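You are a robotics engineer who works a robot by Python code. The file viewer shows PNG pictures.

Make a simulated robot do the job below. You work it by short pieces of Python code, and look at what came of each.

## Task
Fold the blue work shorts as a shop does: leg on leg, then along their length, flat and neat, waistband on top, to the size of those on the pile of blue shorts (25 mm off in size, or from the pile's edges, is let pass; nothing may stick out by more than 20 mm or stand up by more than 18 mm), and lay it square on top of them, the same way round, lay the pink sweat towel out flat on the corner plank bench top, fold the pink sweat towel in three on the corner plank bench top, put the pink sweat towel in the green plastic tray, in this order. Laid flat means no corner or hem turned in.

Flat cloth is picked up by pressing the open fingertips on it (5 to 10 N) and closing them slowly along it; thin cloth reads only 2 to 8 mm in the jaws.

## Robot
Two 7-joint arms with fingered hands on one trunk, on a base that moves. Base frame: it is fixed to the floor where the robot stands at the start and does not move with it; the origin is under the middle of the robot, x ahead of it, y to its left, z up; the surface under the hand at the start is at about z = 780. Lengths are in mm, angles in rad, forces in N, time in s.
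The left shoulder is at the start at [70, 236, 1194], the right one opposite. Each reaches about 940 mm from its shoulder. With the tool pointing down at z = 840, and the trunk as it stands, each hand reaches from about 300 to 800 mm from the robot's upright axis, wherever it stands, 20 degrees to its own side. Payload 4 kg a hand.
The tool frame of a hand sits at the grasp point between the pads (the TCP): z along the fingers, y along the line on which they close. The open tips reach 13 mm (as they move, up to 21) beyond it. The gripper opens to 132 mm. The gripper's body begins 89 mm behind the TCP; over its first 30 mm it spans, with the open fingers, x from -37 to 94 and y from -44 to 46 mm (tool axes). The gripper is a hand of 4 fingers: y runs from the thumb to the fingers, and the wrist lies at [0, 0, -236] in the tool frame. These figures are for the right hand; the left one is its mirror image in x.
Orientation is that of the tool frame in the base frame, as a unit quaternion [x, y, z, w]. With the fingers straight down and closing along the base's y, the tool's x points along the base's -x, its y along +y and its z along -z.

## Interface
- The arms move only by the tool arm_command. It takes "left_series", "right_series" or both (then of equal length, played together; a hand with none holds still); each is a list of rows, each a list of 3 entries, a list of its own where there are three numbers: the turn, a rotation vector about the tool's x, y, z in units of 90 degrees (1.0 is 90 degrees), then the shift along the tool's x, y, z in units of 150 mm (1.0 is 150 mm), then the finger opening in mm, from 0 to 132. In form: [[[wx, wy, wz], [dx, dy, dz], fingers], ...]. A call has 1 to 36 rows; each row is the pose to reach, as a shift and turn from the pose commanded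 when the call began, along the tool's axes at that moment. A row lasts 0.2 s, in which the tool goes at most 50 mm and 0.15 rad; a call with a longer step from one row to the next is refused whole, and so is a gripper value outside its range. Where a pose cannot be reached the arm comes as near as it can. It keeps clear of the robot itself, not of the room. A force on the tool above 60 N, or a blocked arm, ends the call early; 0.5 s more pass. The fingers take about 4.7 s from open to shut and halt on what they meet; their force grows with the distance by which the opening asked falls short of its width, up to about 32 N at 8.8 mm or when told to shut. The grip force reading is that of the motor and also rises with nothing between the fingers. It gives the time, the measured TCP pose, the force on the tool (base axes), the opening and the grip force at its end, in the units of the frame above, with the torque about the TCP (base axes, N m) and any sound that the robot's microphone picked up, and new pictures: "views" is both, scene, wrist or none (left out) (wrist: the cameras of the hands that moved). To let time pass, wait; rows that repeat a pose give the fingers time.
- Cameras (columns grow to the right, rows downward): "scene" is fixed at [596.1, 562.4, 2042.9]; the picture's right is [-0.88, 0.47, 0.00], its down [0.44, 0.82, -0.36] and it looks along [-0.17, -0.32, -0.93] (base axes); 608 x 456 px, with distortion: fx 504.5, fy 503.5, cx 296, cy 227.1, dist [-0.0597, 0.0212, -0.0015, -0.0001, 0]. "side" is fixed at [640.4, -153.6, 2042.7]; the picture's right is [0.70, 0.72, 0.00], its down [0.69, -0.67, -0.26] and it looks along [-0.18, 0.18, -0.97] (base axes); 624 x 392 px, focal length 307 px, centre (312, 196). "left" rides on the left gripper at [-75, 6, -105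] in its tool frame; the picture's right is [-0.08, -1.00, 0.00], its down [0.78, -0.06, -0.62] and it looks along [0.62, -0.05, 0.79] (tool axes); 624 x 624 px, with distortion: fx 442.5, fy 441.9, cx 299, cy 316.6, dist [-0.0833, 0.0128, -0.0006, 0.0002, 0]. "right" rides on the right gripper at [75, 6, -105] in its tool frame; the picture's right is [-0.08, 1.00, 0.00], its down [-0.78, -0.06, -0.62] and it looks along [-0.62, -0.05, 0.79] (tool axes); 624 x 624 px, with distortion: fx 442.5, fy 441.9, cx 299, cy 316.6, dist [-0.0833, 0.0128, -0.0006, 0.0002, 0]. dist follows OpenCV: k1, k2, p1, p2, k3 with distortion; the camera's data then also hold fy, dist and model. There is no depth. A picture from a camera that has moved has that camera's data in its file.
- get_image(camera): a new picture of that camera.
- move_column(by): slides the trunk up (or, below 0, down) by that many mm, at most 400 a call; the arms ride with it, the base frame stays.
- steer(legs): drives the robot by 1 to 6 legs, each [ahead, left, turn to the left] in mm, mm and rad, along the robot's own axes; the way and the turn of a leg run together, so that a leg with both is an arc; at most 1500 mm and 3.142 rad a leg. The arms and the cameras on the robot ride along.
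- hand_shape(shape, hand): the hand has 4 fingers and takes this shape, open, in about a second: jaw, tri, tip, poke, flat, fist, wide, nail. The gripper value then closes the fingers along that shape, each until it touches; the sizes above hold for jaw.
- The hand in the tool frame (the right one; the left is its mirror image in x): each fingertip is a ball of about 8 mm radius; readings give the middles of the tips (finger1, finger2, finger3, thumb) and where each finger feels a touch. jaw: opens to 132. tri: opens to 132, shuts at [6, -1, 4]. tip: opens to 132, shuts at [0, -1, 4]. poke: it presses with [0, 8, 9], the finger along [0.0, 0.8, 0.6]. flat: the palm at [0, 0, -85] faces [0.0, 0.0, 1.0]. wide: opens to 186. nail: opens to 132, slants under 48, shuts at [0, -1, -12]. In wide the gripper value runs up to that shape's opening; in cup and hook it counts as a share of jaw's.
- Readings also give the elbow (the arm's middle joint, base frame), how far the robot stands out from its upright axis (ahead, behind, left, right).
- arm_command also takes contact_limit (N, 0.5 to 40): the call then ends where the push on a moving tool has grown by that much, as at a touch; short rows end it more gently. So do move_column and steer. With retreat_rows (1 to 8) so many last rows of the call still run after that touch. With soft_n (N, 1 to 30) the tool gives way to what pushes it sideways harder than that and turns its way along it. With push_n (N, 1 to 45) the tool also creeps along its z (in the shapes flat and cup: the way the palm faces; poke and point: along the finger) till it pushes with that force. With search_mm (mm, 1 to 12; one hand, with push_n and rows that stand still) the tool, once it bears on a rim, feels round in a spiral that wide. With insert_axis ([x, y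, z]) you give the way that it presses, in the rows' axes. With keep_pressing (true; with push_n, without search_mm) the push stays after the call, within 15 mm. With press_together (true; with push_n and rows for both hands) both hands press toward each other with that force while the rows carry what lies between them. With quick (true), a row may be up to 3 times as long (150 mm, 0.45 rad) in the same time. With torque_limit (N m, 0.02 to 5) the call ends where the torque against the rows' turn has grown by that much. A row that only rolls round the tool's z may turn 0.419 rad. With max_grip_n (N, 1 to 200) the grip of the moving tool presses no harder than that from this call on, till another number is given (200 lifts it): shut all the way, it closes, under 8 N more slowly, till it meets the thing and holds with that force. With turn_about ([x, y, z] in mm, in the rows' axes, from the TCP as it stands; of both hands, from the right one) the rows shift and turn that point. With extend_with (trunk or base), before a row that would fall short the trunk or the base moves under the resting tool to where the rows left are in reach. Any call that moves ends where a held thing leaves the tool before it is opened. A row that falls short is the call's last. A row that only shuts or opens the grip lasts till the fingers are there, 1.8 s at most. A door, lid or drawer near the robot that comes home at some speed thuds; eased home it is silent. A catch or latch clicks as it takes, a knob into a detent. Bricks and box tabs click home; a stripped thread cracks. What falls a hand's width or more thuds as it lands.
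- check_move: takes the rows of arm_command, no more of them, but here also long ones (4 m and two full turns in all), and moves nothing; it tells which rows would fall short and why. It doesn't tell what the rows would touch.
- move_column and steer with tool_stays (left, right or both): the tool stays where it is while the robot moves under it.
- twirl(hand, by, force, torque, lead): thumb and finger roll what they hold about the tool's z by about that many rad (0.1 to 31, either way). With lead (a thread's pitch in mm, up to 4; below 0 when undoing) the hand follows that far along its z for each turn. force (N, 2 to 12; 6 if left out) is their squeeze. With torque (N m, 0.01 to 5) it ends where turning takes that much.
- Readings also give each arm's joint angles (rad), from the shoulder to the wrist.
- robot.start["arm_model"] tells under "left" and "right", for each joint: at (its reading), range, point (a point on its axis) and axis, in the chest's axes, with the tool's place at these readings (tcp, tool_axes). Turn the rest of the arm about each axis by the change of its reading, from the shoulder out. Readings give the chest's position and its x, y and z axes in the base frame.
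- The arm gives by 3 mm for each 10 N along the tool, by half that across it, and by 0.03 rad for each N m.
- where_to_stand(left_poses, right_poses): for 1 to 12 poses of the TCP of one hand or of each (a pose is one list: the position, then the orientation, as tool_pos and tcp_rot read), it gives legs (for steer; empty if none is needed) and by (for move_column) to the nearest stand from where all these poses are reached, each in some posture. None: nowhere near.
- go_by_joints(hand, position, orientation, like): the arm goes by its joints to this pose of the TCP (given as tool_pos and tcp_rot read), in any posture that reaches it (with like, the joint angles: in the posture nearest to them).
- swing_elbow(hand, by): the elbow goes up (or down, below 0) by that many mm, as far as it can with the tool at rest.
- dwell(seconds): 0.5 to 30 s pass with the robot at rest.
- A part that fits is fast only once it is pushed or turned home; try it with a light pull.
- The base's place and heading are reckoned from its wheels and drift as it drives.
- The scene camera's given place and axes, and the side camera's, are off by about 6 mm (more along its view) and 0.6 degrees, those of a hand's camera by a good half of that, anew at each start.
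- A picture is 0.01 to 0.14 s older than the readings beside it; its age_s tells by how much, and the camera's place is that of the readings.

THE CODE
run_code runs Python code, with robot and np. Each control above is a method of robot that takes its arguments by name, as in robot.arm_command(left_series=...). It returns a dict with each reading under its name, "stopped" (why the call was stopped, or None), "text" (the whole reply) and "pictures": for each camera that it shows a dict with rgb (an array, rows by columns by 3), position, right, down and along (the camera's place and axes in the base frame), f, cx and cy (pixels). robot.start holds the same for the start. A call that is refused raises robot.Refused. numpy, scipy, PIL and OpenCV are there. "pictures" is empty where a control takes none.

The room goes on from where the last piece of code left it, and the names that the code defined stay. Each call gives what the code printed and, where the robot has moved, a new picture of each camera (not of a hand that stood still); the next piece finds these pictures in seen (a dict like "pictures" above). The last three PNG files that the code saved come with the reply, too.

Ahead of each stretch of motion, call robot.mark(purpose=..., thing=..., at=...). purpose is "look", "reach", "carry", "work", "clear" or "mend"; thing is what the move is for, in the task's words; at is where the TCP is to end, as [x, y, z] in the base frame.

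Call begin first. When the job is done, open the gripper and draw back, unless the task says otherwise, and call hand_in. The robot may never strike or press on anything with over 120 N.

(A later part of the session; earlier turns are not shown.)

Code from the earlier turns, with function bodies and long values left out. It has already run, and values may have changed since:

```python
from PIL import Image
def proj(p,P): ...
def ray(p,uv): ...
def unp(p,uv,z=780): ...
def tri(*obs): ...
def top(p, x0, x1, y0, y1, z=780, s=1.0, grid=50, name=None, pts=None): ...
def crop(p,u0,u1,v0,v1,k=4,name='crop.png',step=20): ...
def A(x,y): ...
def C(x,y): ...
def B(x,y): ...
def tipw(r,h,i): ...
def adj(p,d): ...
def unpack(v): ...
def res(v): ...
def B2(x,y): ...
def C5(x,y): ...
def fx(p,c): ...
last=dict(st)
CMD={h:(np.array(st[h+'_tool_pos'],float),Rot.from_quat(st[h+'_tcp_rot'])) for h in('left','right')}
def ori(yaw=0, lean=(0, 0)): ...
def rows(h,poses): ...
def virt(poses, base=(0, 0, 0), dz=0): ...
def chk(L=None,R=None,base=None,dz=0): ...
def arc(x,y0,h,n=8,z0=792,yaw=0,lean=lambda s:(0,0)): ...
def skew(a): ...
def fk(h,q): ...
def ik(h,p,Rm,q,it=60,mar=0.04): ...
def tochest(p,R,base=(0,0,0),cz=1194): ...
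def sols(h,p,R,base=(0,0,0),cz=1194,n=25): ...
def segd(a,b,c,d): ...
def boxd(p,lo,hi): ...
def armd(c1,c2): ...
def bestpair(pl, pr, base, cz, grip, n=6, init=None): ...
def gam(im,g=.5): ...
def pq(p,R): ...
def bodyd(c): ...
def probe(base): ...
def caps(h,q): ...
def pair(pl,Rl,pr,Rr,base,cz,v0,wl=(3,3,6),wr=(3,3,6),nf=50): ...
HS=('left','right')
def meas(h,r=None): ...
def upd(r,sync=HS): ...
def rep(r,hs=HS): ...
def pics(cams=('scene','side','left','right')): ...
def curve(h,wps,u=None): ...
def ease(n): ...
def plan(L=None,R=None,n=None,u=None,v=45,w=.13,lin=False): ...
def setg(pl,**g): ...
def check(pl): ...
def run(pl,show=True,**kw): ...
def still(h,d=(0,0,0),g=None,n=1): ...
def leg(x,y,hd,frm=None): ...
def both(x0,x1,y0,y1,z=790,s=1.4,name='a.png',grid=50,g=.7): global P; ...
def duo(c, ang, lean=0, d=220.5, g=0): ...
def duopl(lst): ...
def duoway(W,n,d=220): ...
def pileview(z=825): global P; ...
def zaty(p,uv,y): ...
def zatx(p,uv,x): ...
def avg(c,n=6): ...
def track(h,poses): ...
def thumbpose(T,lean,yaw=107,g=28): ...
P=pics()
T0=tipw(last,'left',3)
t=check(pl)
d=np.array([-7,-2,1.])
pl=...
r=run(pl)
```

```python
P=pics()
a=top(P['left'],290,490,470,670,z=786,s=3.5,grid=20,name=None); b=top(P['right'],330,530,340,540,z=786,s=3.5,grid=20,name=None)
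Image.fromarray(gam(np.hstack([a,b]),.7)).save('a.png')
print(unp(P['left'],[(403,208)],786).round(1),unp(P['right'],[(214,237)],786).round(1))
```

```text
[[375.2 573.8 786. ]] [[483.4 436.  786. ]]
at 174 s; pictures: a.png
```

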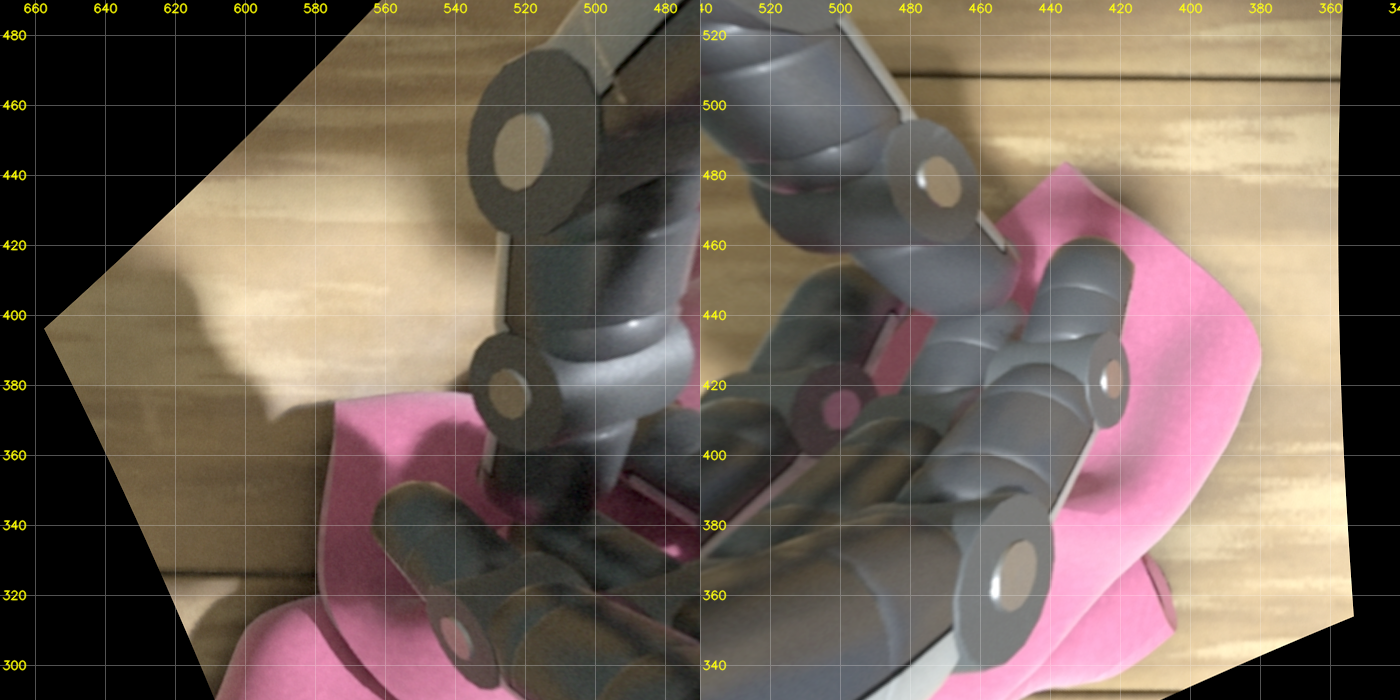

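```python
robot.mark(purpose='mend',thing='pink sweat towel',at=[436,431,799])
RRc=ori(95,(-1.2,0))
pl=plan(L=[thumbpose((384,586,850),14,125,56),thumbpose((387,593,832),17,135,56),thumbpose((387,593,799),17,135,56)],R=[((444,430,845),RRc,58),((436,431,835),RRc,58),((436,431,805),RRc,58)],n=14,u=[0,.35,.65,1])
setg(pl,left=56,right=58)
t=check(pl); print(t,track('left',pl['left'])[0][:,1].max())
if 'every row' in t:
    r=run(pl)
    r=run({h:still(h,(0,0,-3),n=5) for h in HS},push_n=7)
    print([tipw(last,'left',i).round() for i in range(4)],r['left_elbow'])
```

```text
every row is in reach 616.0
t 176.8 stopped None base [51.7, 87.6, 0.604] chest z 1271.3
  left [363.8, 568.8, 814.6] z [-0.2  -0.21 -0.96] y [-0.68 -0.67  0.29] F [-0.6, 0.9, 4.4] w 56.4 gf 0.2 q [1.559, 0.443, -2.105, 1.236, -1.216, 0.408, -0.6]
  right [436.5, 431.1, 806.1] z [-0.02  0.   -1.  ] y [-1.   -0.09  0.02] F [0.3, -0.2, 3.0] w 57.5 gf 0.0 q [1.515, -0.086, -2.019, 1.232, -1.121, 0.101, 0.295]
   ! left joints allow a turn about the tool's z of: [2.618, -3.665]
   ! right joints allow a turn about the tool's z of: [2.967, -3.665]
t 178.7 stopped None base [51.7, 87.6, 0.604] chest z 1271.4
  left [363.6, 568.4, 812.7] z [-0.2  -0.21 -0.96] y [-0.68 -0.67  0.29] F [-0.6, 1.1, 6.1] w 56.1 gf 0.0 q [1.553, 0.44, -2.105, 1.227, -1.213, 0.41, -0.606]
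  right [436.3, 431.0, 804.2] z [-0.02  0.   -1.  ] y [-1.   -0.09  0.02] F [0.8, -0.2, 6.4] w 57.8 gf 0.0 q [1.51, -0.087, -2.019, 1.222, -1.117, 0.108, 0.288]
   ! left_mean force: [-0.61, 1.13, 6.27]
   ! right_mean force: [0.77, -0.18, 6.56]
   ! left joints allow a turn about the tool's z of: [2.618, -3.665]
   ! right joints allow a turn about the tool's z of: [2.967, -3.665]
[array([322., 560., 819.]), array([338., 543., 818.]), array([355., 527., 819.]), array([389., 594., 798.])] [170.0, 605.2, 1250.2]
at 179 s; pictures: scene, right, left, side
```

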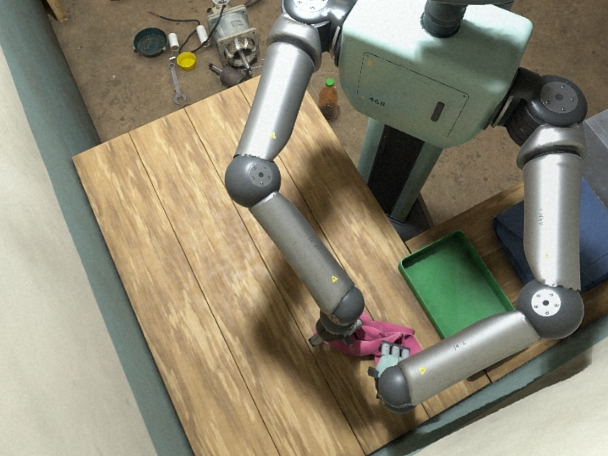

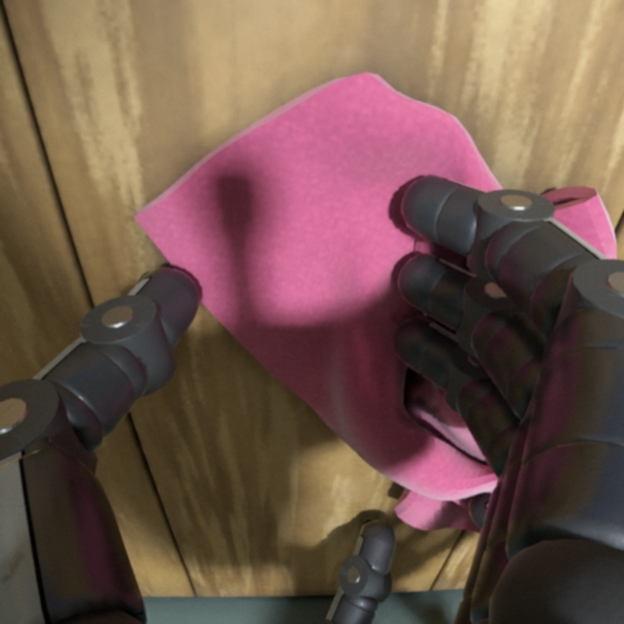

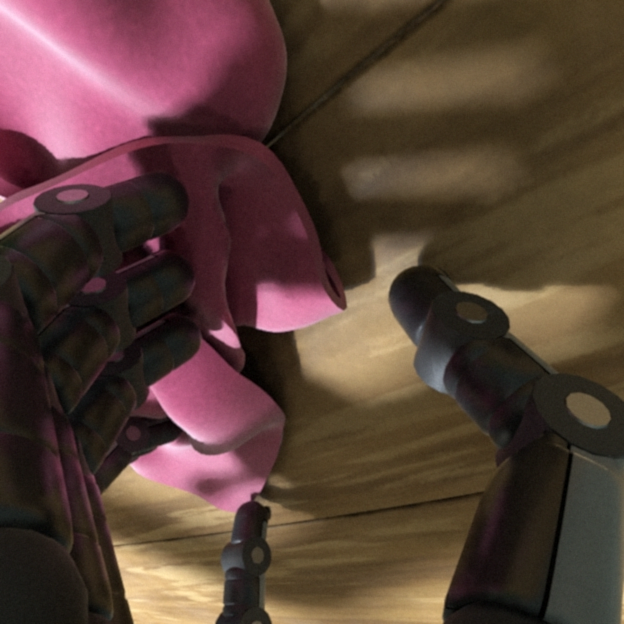

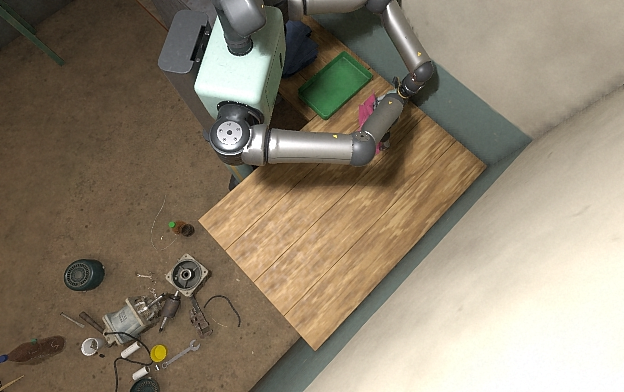

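```python
def fingerpose(F,lean,yaw,g):
    a=np.radians(yaw-90); R=ori(yaw,(-lean*np.cos(a),-lean*np.sin(a)))
    return (np.array(F,float)-R.apply([0,g/2+8,5]),R,g)
FL=CMD['left'][0]+CMD['left'][1].apply([0,36,5])+[0,0,-1]; FR=CMD['right'][0]+CMD['right'][1].apply([0,37,5])+[0,0,-1.5]
Lr=[];Rr=[]
for s in np.arange(1,17)/16:
    g=56*(1-s); Lr.append(fingerpose(FL+np.array([3,3,0])*s,np.interp(s,[0,.12,.45,1],[17,20,26,26]),135,g))
    g=58*(1-np.clip((s-.1)/.9,0,1)); Rr.append(fingerpose(FR+np.array([16,1.4,-2])*s,np.interp(s,[0,.12,.6,1],[1.2,5,6,6]),95,g))
pl={'left':Lr+[Lr[-1]]*2,'right':Rr+[Rr[-1]]*2}
t=check(pl); print(t)
if 'every row' in t:
    robot.mark(purpose='mend',thing='pink sweat towel',at=list(map(float,Rr[-1][0].round())))
    r=run(pl,max_grip_n=16); print(r['left_fingertips'],r['right_fingertips'])
```

```text
every row is in reach
t 182.8 stopped None base [51.7, 87.6, 0.604] chest z 1271.3
  left [348.0, 552.6, 816.8] z [-0.31 -0.31 -0.9 ] y [-0.63 -0.64  0.44] F [0.8, 1.1, 3.6] w 0.0 gf 16.0 q [1.531, 0.358, -2.147, 1.091, -1.314, 0.588, -0.693]
  right [425.0, 430.5, 800.4] z [-0.1  -0.01 -0.99] y [-0.99 -0.09  0.1 ] F [0.9, -0.4, 6.3] w 8.8 gf 16.0 q [1.487, -0.084, -2.004, 1.185, -1.115, 0.173, 0.251]
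   ! left_mean force: [0.37, 0.96, 5.64]
   ! right_mean force: [0.93, -0.04, 5.68]
   ! left joints allow a turn about the tool's z of: [2.618, -3.665]
   ! right joints allow a turn about the tool's z of: [2.967, -3.665]
[[-23.3, 1.3, 4.0], [-0.9, 11.1, 6.8], [23.1, 6.1, 3.5], [-0.2, -8.6, 4.9]] [[23.1, 7.5, 3.5], [0.0, 15.0, 5.4], [-23.5, 6.3, 2.5], [0.2, -5.0, -0.2]]
at 183 s; pictures: scene, right, left, side
```

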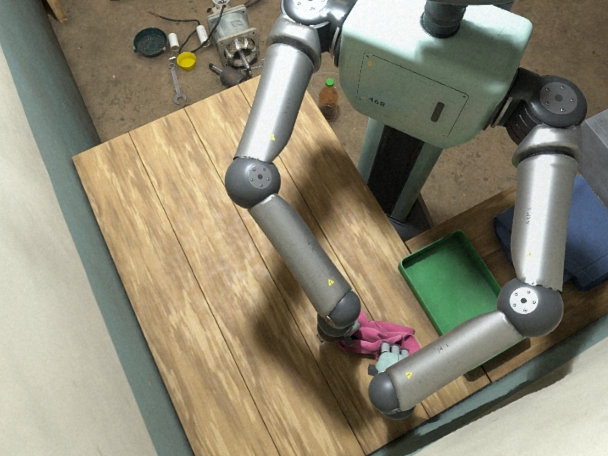

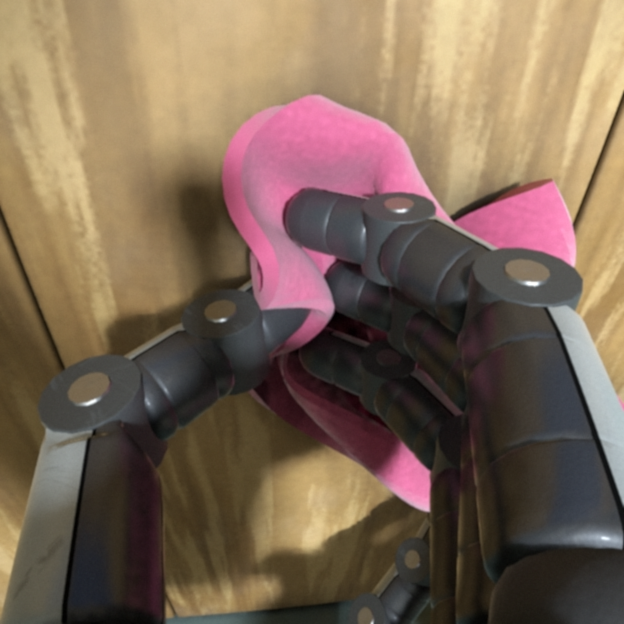

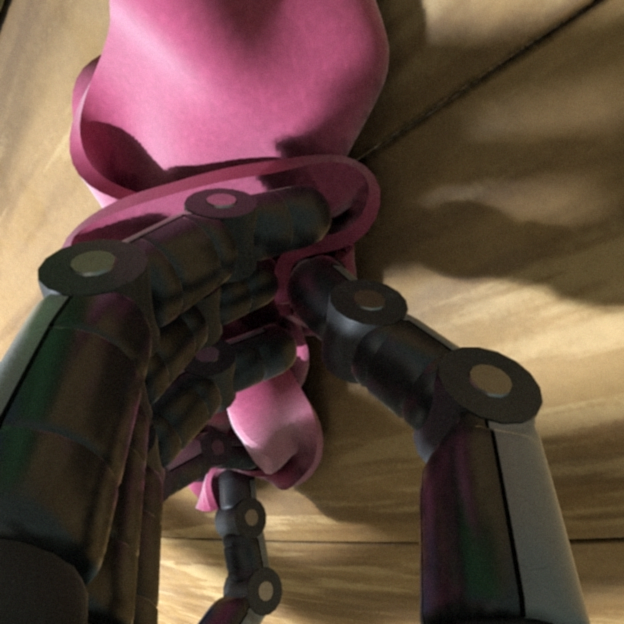

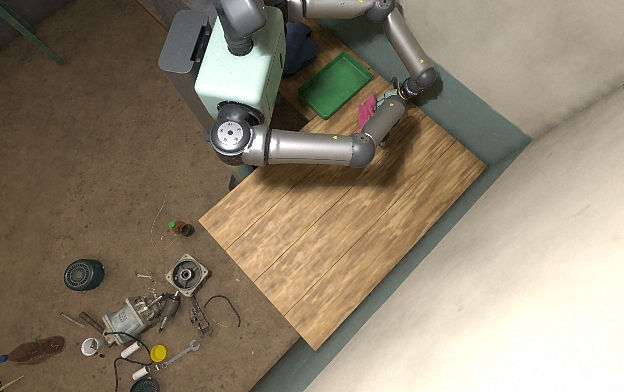

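```python
robot.mark(purpose='work',thing='pink sweat towel',at=[480,385,900])
pl=plan(L=[((352,556,860),ori(132,(-12,-12)),0),((375,560,905),ori(124,(-4,-4)),0)],R=[((432,426,845),ori(98,(-3,0)),0),((480,385,900),ori(112),0)],n=12)
r=run(pl); print(r['left_fingertips'],r['right_fingertips'])
```

```text
t 186.1 stopped None base [51.7, 87.6, 0.604] chest z 1270.9
  left [375.0, 559.7, 901.9] z [-0.07 -0.06 -1.  ] y [-0.82 -0.56  0.1 ] F [-0.3, 0.4, 0.1] w 0.0 gf 15.5 q [1.744, 0.574, -2.018, 1.607, -1.255, 0.215, -0.555]
  right [479.8, 385.7, 897.7] z [ 0. -0. -1.] y [-0.93 -0.37 -0.  ] F [-0.7, 0.0, 0.0] w 4.1 gf 15.9 q [1.73, 0.101, -1.99, 1.51, -1.18, 0.176, 0.056]
   ! left joints allow a turn about the tool's z of: [2.618, -3.665]
   ! right joints allow a turn about the tool's z of: [2.967, -3.316]
[[-23.4, -3.7, 0.7], [0.2, 12.6, 7.8], [22.6, 3.0, 1.4], [0.4, -4.6, 2.4]] [[22.9, 5.0, 3.7], [0.4, 15.7, 5.2], [-22.8, 4.6, 2.8], [0.0, -4.9, 1.6]]
at 186 s; pictures: scene, right, left, side
```

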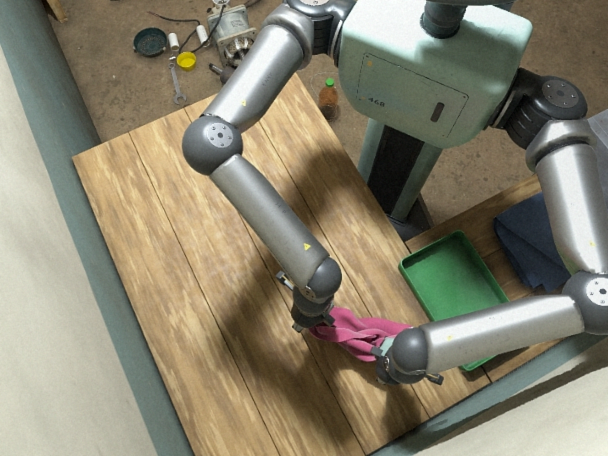

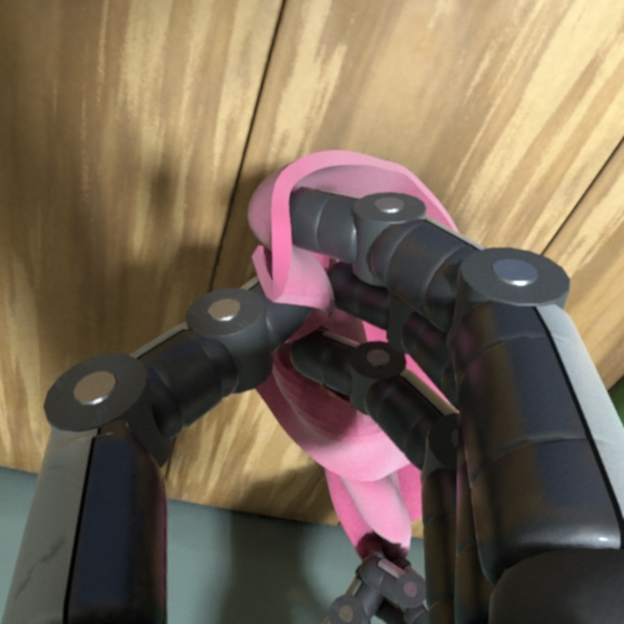

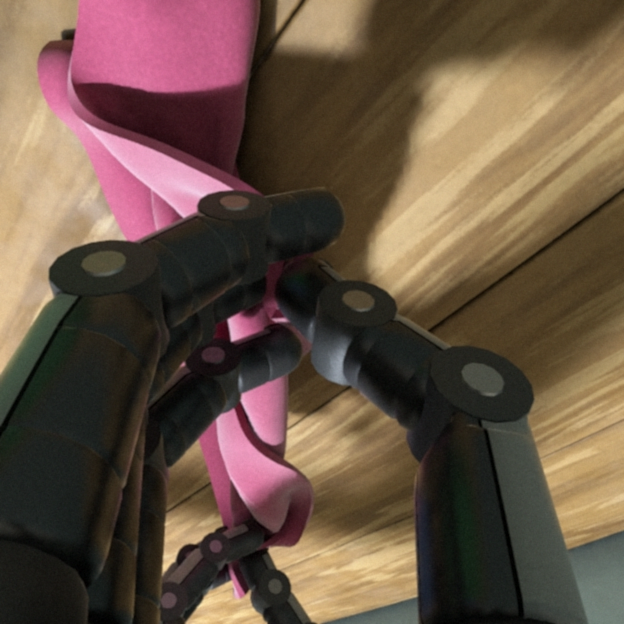

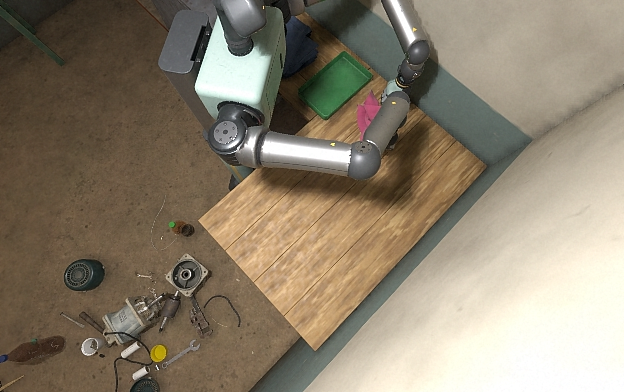

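```python
def tduo(c,ang,d,lean=0): return duo(c,ang,lean,d)
a,b=tduo((465,390,1010),30,215); a2,b2=tduo((490,320,1110),30,235)
pl=plan(L=[a,a2],R=[b,b2],n=16)
t=check(pl); print(t,track('left',pl['left'])[0][:,1].max())
def towelview(name='a.png'):
    global P
    P=pics()
    a=crop(P['scene'],190,450,200,440,k=3,name=None); b=crop(P['side'],300,460,60,220,k=4,name=None)
    im=np.zeros((720,780+640,3),np.uint8); im[:,:780]=a; im[:640,780:]=b; Image.fromarray(im).save(name)
if 'every row' in t:
    robot.mark(purpose='work',thing='pink sweat towel',at=list(map(float,b2[0].round())))
    r=run(pl); print(r['left_elbow']); towelview()
```

```text
every row is in reach 626.0
t 190.3 stopped None base [51.7, 87.6, 0.604] chest z 1271.3
  left [432.5, 419.0, 1105.4] z [-0.    0.01 -1.  ] y [-0.86 -0.5   0.  ] F [0.3, -0.5, -0.8] w 0.0 gf 15.8 q [2.227, 0.274, -1.993, 1.752, -1.243, 0.574, -0.206]
  right [547.8, 218.0, 1108.0] z [ 0. -0. -1.] y [-0.87 -0.5  -0.  ] F [-0.7, 0.4, 0.0] w 4.1 gf 16.0 q [2.328, 0.569, -2.1, 1.958, -1.264, 0.538, -0.188]
   ! left joints allow a turn about the tool's z of: [2.967, -3.142]
   ! right joints allow a turn about the tool's z of: [3.142, -2.967]
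[164.0, 530.9, 1470.0]
at 192 s; pictures: scene, right, left, side, a.png
```

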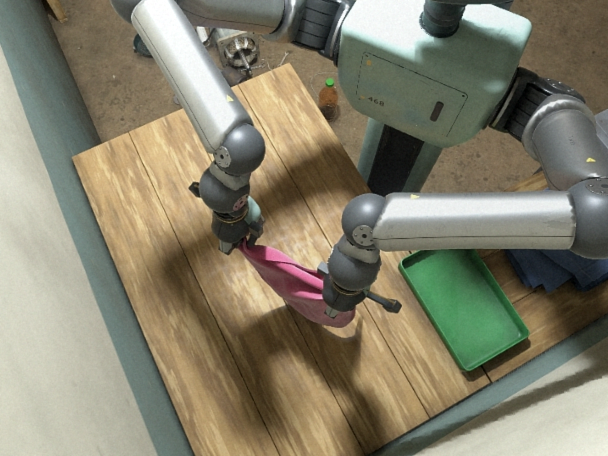

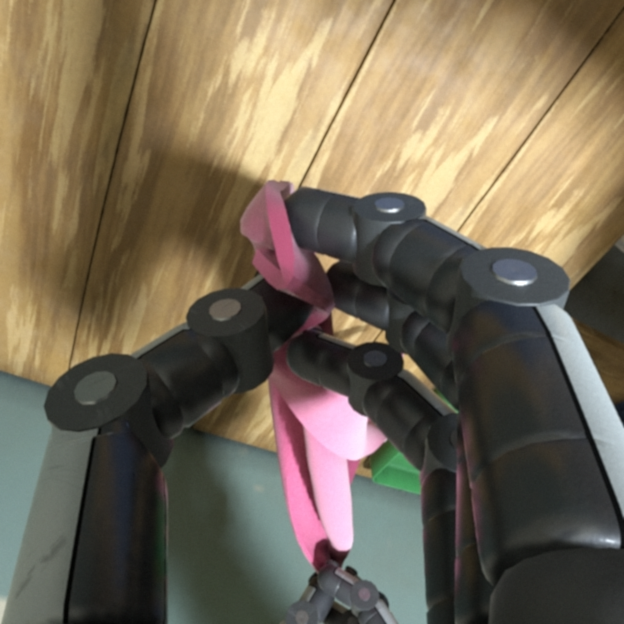

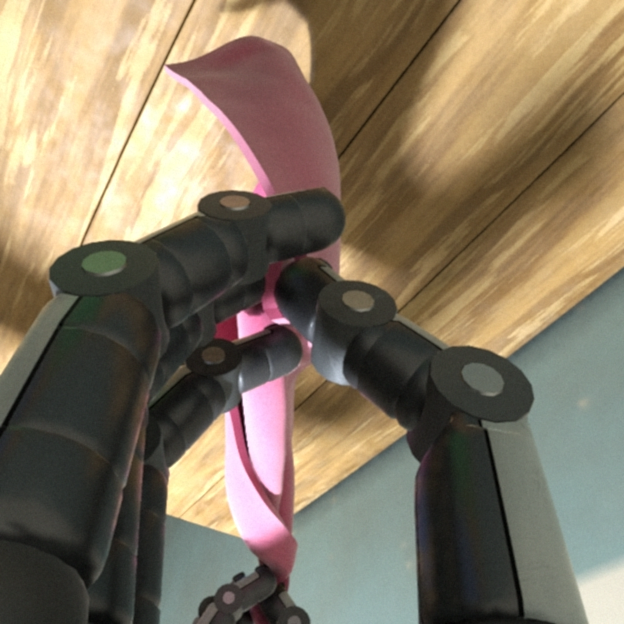

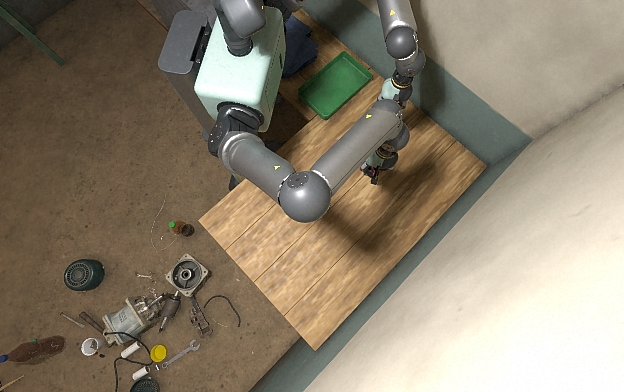

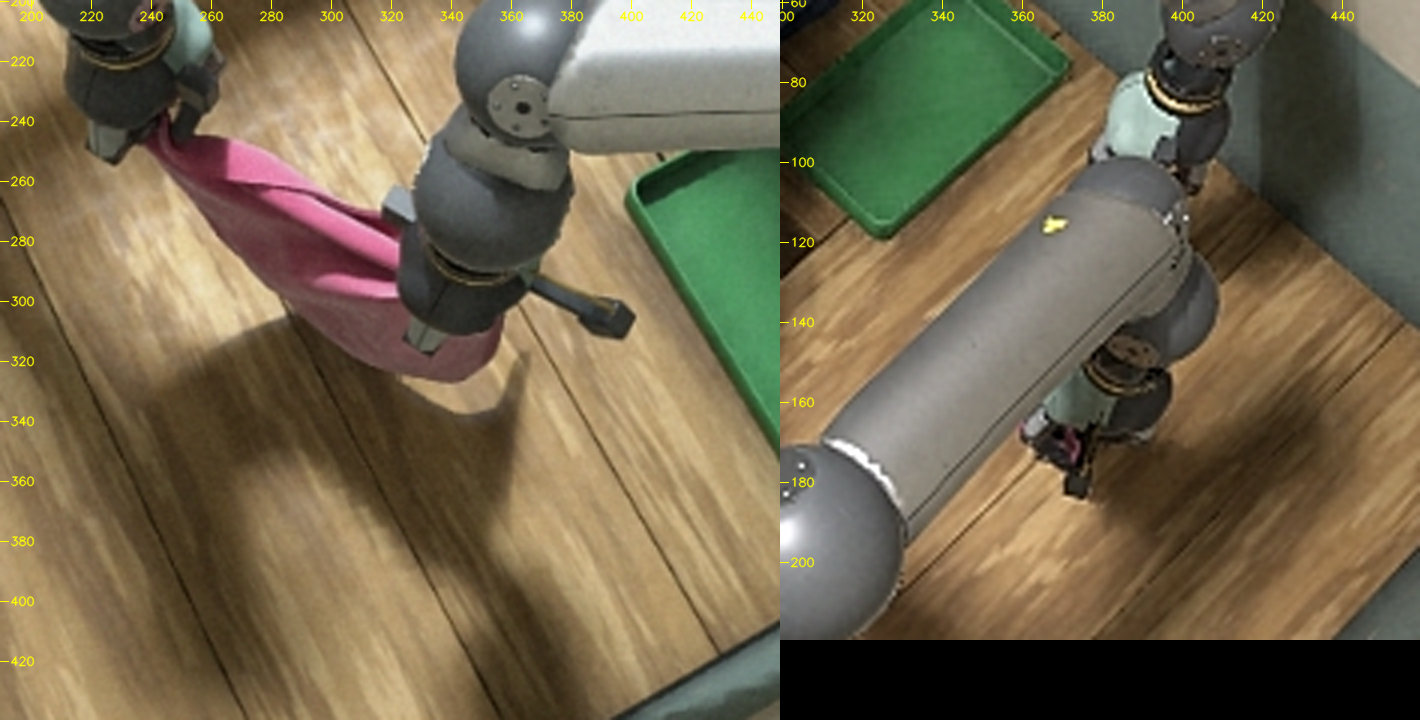

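```python
a,b=tduo((497,305,1125),30,330)
robot.mark(purpose='work',thing='pink sweat towel',at=list(map(float,b[0].round())))
r=run(plan(L=[a],R=[b],n=10),contact_limit=3); print(np.linalg.norm(meas('left')[0]-meas('right')[0])); towelview()
```

```text
t 194.0 stopped stopped in row 6 (left hand): the force on the tool changed by as much as was asked; the commanded pose now lies on the row's line, as far along as the tool got base [51.7, 87.6, 0.604] chest z 1271.2
  left [424.9, 431.2, 1112.9] z [-0.  0. -1.] y [-0.86 -0.5   0.  ] F [1.0, -1.7, 0.2] w 0.0 gf 15.5 q [2.244, 0.307, -1.997, 1.766, -1.257, 0.583, -0.232]
  right [562.0, 192.2, 1114.3] z [ 0. -0. -1.] y [-0.87 -0.5  -0.  ] F [-1.4, 1.7, 0.0] w 2.7 gf 16.3 q [2.358, 0.639, -2.122, 1.974, -1.299, 0.539, -0.258]
   ! left joints allow a turn about the tool's z of: [2.967, -3.316]
   ! right joints allow a turn about the tool's z of: [3.142, -2.793]
   ! stopped in row 6 (left hand): the force on the tool changed by as much as was asked; the commanded pose now lies on the row's line, as far along as the tool got
275.53469835938995
at 196 s; pictures: scene, right, left, side, a.png
```

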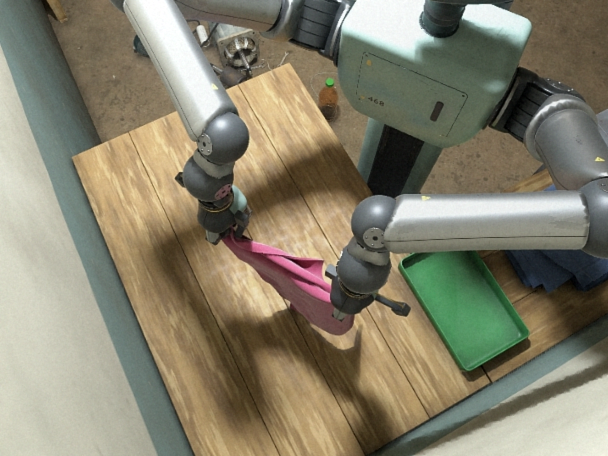

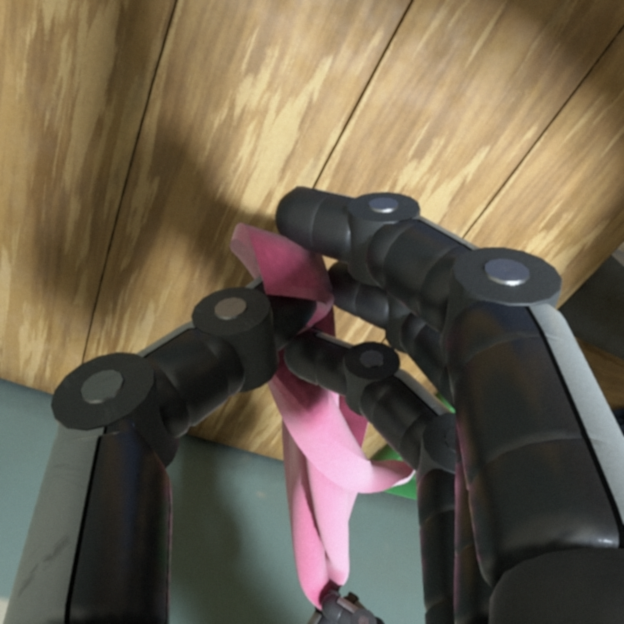

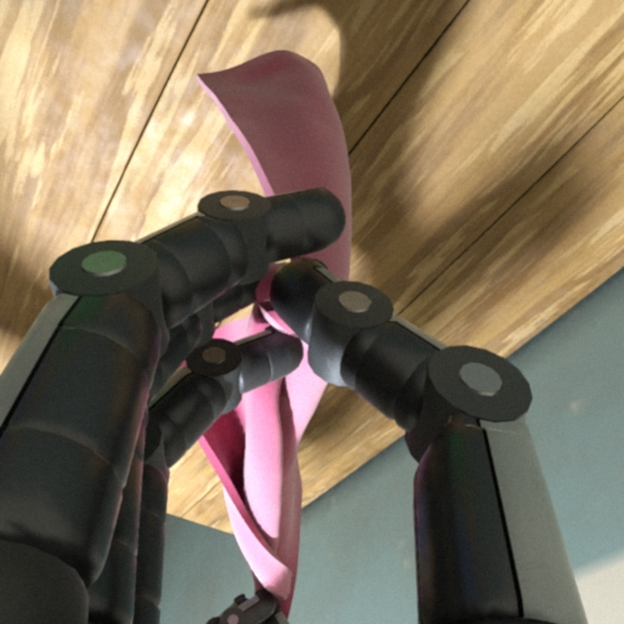

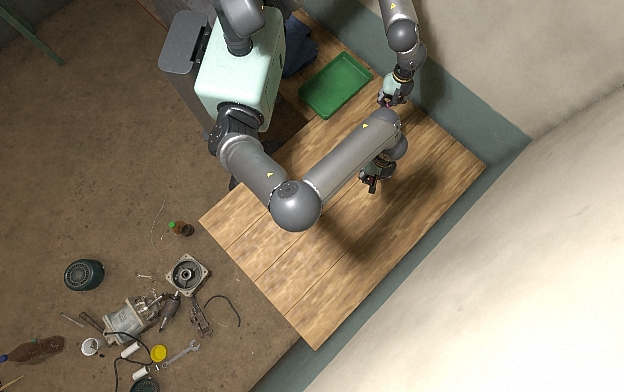

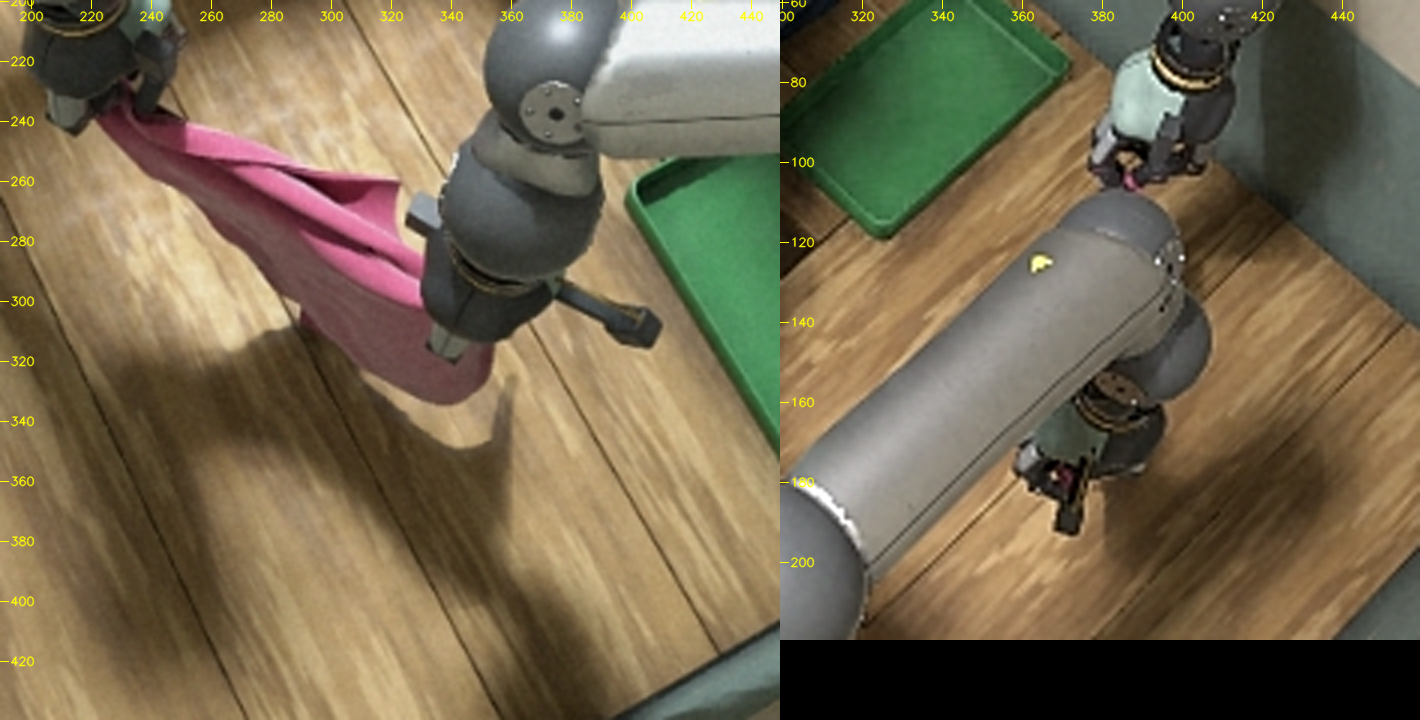

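```python
SA=avg('scene')
print('c2',tri((SA,(322.5,260)),(P['right'],(413,470))),tri((SA,(322.5,260)),(P['right'],(413,470)),(P['left'],(200,438))))
for z in (790,820,850,900): print(z,'c1',unp(P['left'],[(199,75),(290,52)],z).round(),'scene',unp(SA,[(290,310),(340,334),(354,318)],z).round())
Image.fromarray(gam(crop(SA,205,375,220,355,k=8,name=None),.8)).save('a.png')
a=gam(crop(P['left'],180,380,250,624,k=3,name=None),1.1); b=gam(crop(P['right'],220,430,250,624,k=3,name=None),1.1)
Image.fromarray(np.hstack([a,b])).save('b.png')
```

```text
c2 (array([ 411.61607493,  327.57058758, 1052.49376997]), [0.8, 0.8]) (array([ 428.50962175,  320.97580139, 1075.31059691]), [17.6, 13.4, 18.0])
790 c1 [[346. 390. 790.]
 [401. 450. 790.]] scene [[496. 342. 790.]
 [415. 452. 790.]
 [365. 434. 790.]]
820 c1 [[348. 397. 820.]
 [400. 453. 820.]] scene [[499. 347. 820.]
 [419. 454. 820.]
 [370. 437. 820.]]
850 c1 [[351. 404. 850.]
 [398. 456. 850.]] scene [[501. 352. 850.]
 [424. 457. 850.]
 [376. 440. 850.]]
900 c1 [[355. 416. 900.]
 [396. 461. 900.]] scene [[505. 361. 900.]
 [431. 462. 900.]
 [385. 445. 900.]]
at 196 s; pictures: a.png, b.png
```

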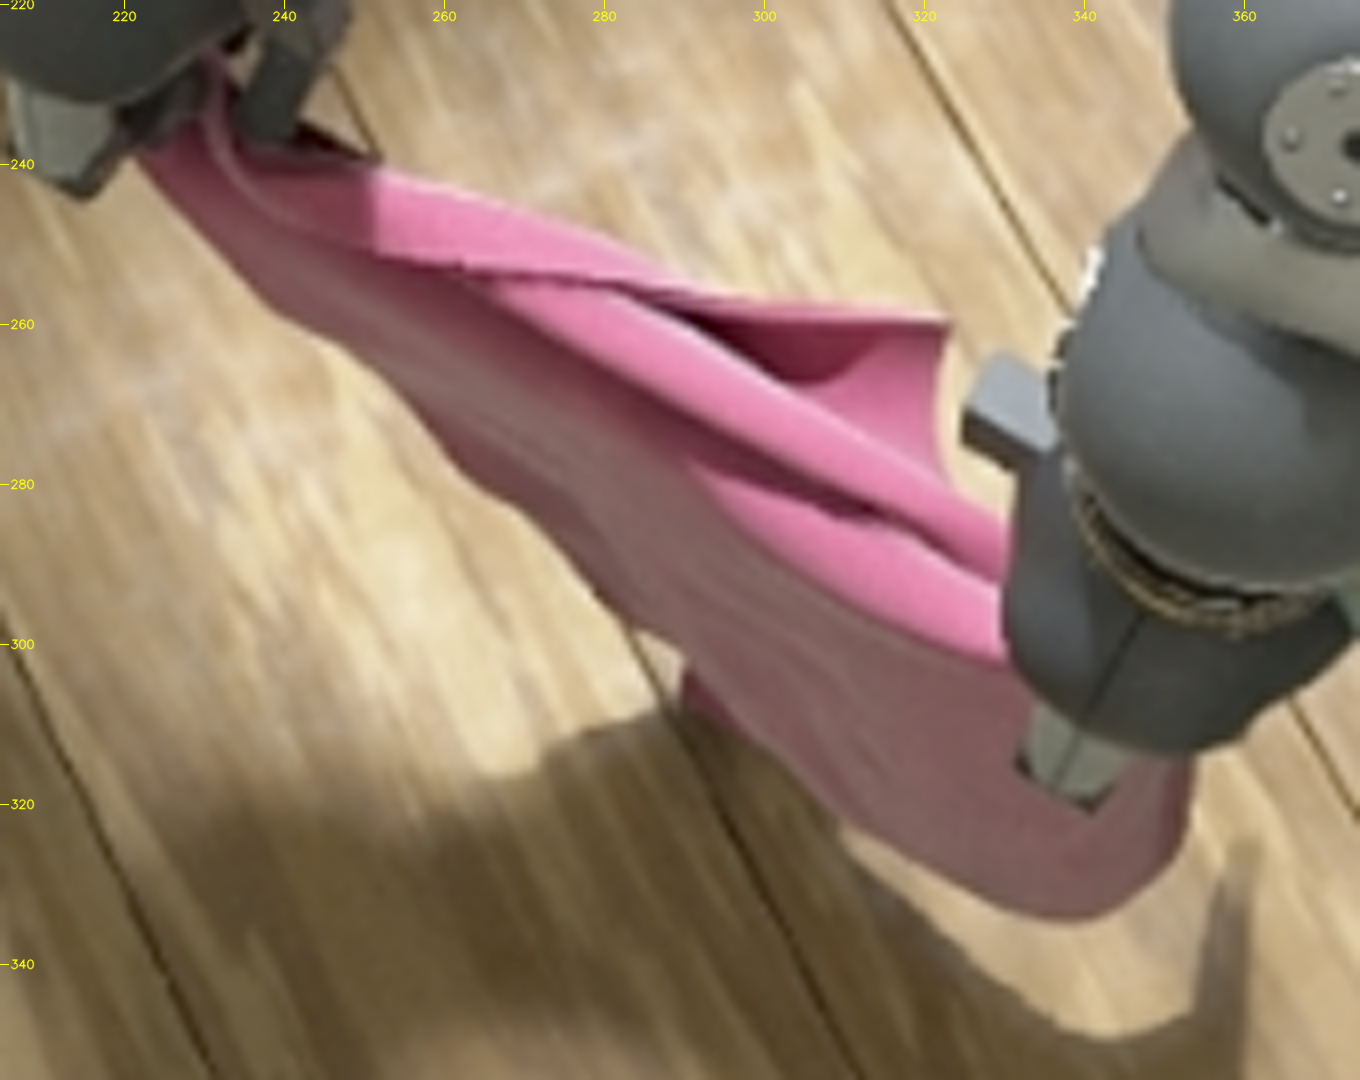

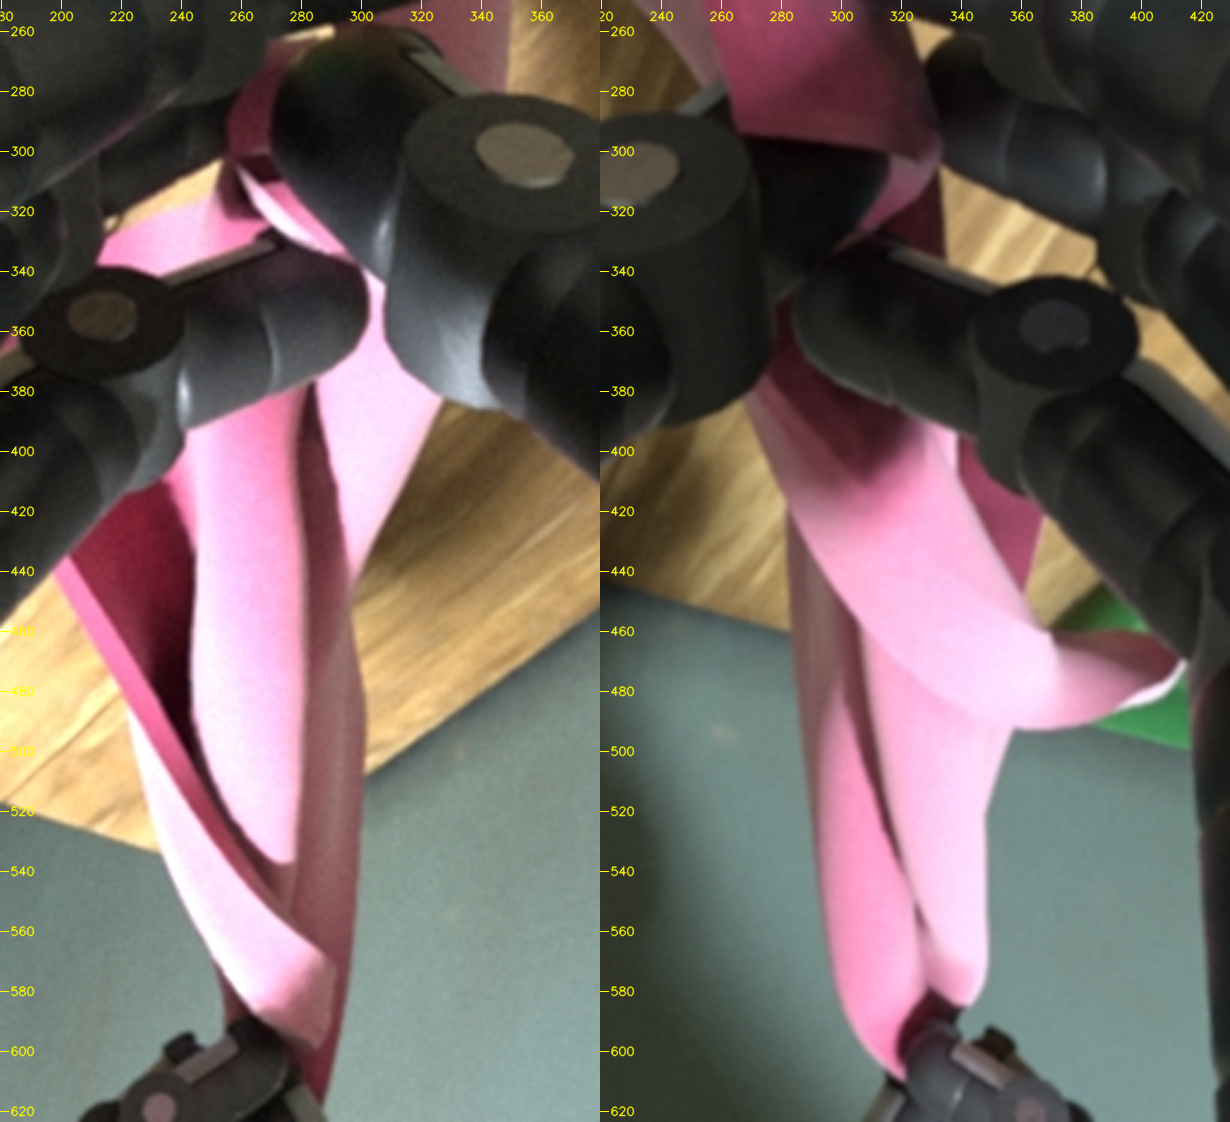

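```python
a,b=tduo((520,230,1200),38,262,25)
pl=plan(L=[a],R=[b],n=8)
sh=[]
for dz,df in [(45,-25),(-50,35),(-50,35),(40,-20),(0,0),(0,0)]:
    f=np.array([np.cos(np.radians(38)),np.sin(np.radians(38)),0])
    sh.append(tduo(np.array([520,230,1200+dz])+f*df,38,262,25))
full={'left':pl['left']+[x[0] for x in sh],'right':pl['right']+[x[1] for x in sh]}
t=check(full); print(t)
if 'every row' in t:
    robot.mark(purpose='work',thing='pink sweat towel',at=list(map(float,b[0].round())))
    r=run(pl); 
    P=pics(); a_=crop(P['scene'],130,390,150,380,k=3,name=None); b_=crop(P['side'],300,460,60,240,k=4,name=None)
    im=np.zeros((720,780+640,3),np.uint8); im[:690,:780]=a_; im[:720,780:]=b_; Image.fromarray(im).save('a.png')
```

```text
every row is in reach
t 198.3 stopped None base [51.7, 87.6, 0.604] chest z 1271.1
  left [439.3, 332.9, 1199.1] z [ 0.33  0.26 -0.91] y [-0.72 -0.56 -0.42] F [-1.0, -0.9, -1.3] w 0.0 gf 16.1 q [2.485, 0.143, -1.787, 1.997, -1.267, 0.38, 0.337]
  right [601.6, 126.3, 1200.3] z [ 0.33  0.26 -0.91] y [-0.71 -0.56 -0.42] F [-0.6, 0.2, 0.4] w 0.3 gf 16.0 q [2.656, 1.019, -2.082, 2.264, -1.384, 0.293, -0.438]
   ! left joints allow a turn about the tool's z of: [3.491, -2.618]
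   ! right joints allow a turn about the tool's z of: [3.316, -2.443]
at 201 s; pictures: scene, right, left, side, a.png
```

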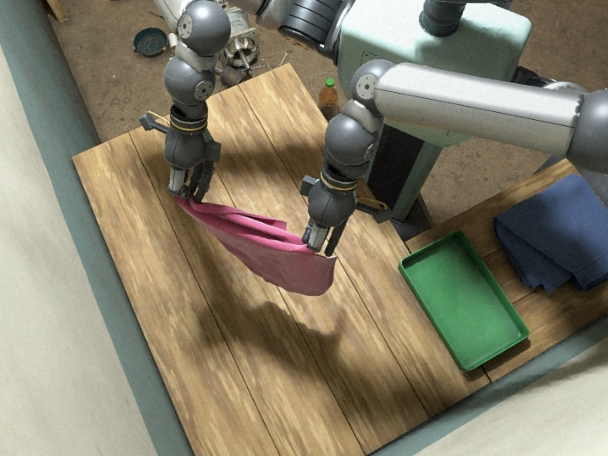

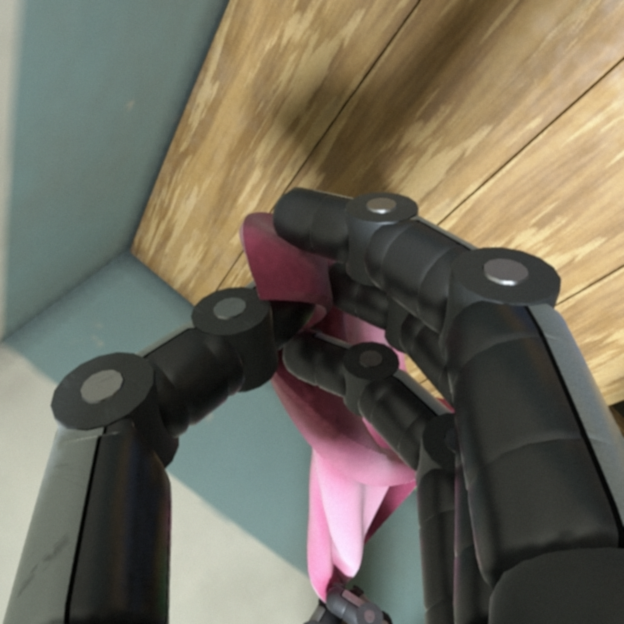

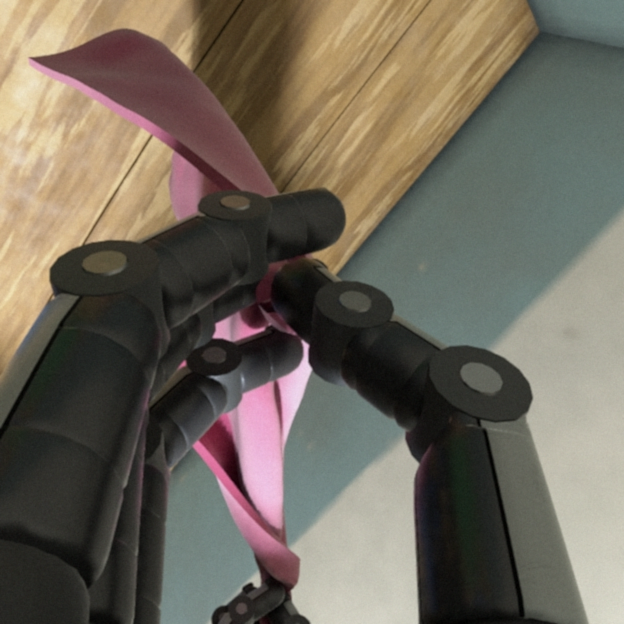

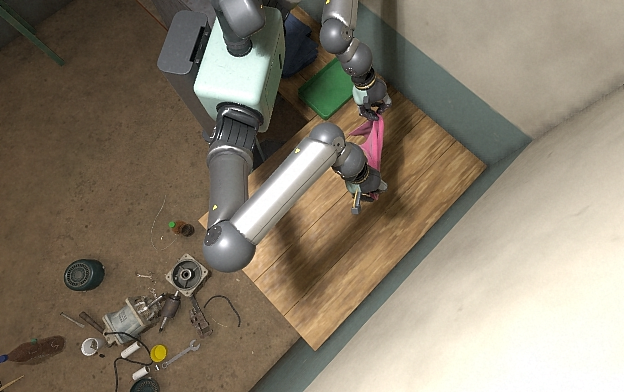

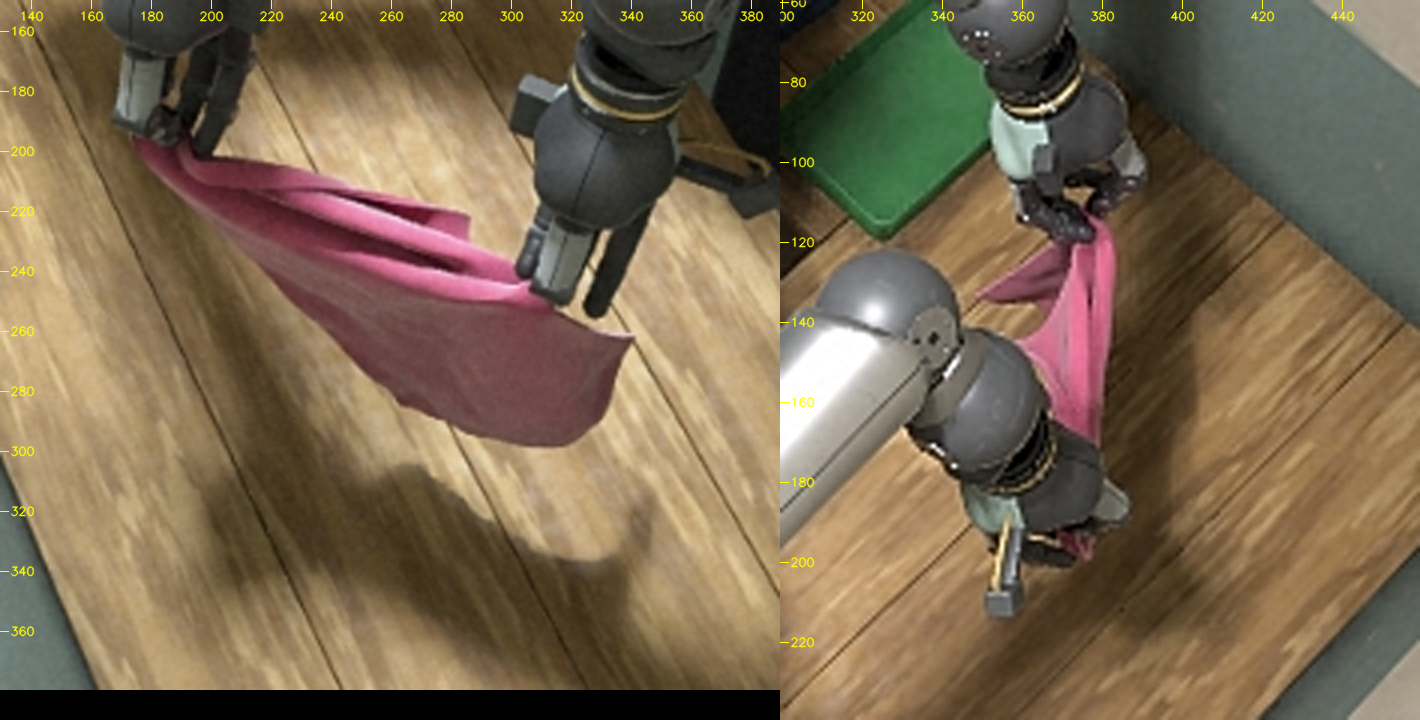

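```python
SA=avg('scene'); SB=avg('side'); P=pics()
X1,e=tri((SA,(340.5,262)),(SB,(348.7,134)),(P['left'],(30,61))); print('c1',X1.round(),e,np.linalg.norm(X1-meas('left')[0]).round(),np.linalg.norm(X1-meas('right')[0]).round())
X2,e=tri((SA,(286,221)),(SB,(357,146))); print('c2',X2.round(),e)
print('bulge',tri((SA,(315,298.5)),(P['left'],(130,30))))
Image.fromarray(gam(crop(SA,165,350,180,310,k=7,name=None),.8)).save('a.png')
Image.fromarray(gam(crop(SB,335,400,100,210,k=10,name=None),.9)).save('b.png')
```

```text
c1 [363. 321. 963.] [8.3, 0.7, 8.3] 248.0 388.0
c2 [ 451.  240. 1120.] [2.2, 2.2]
bulge (array([427.48932705, 356.70045595, 821.49651544]), [7.5, 7.5])
at 202 s; pictures: a.png, b.png
```

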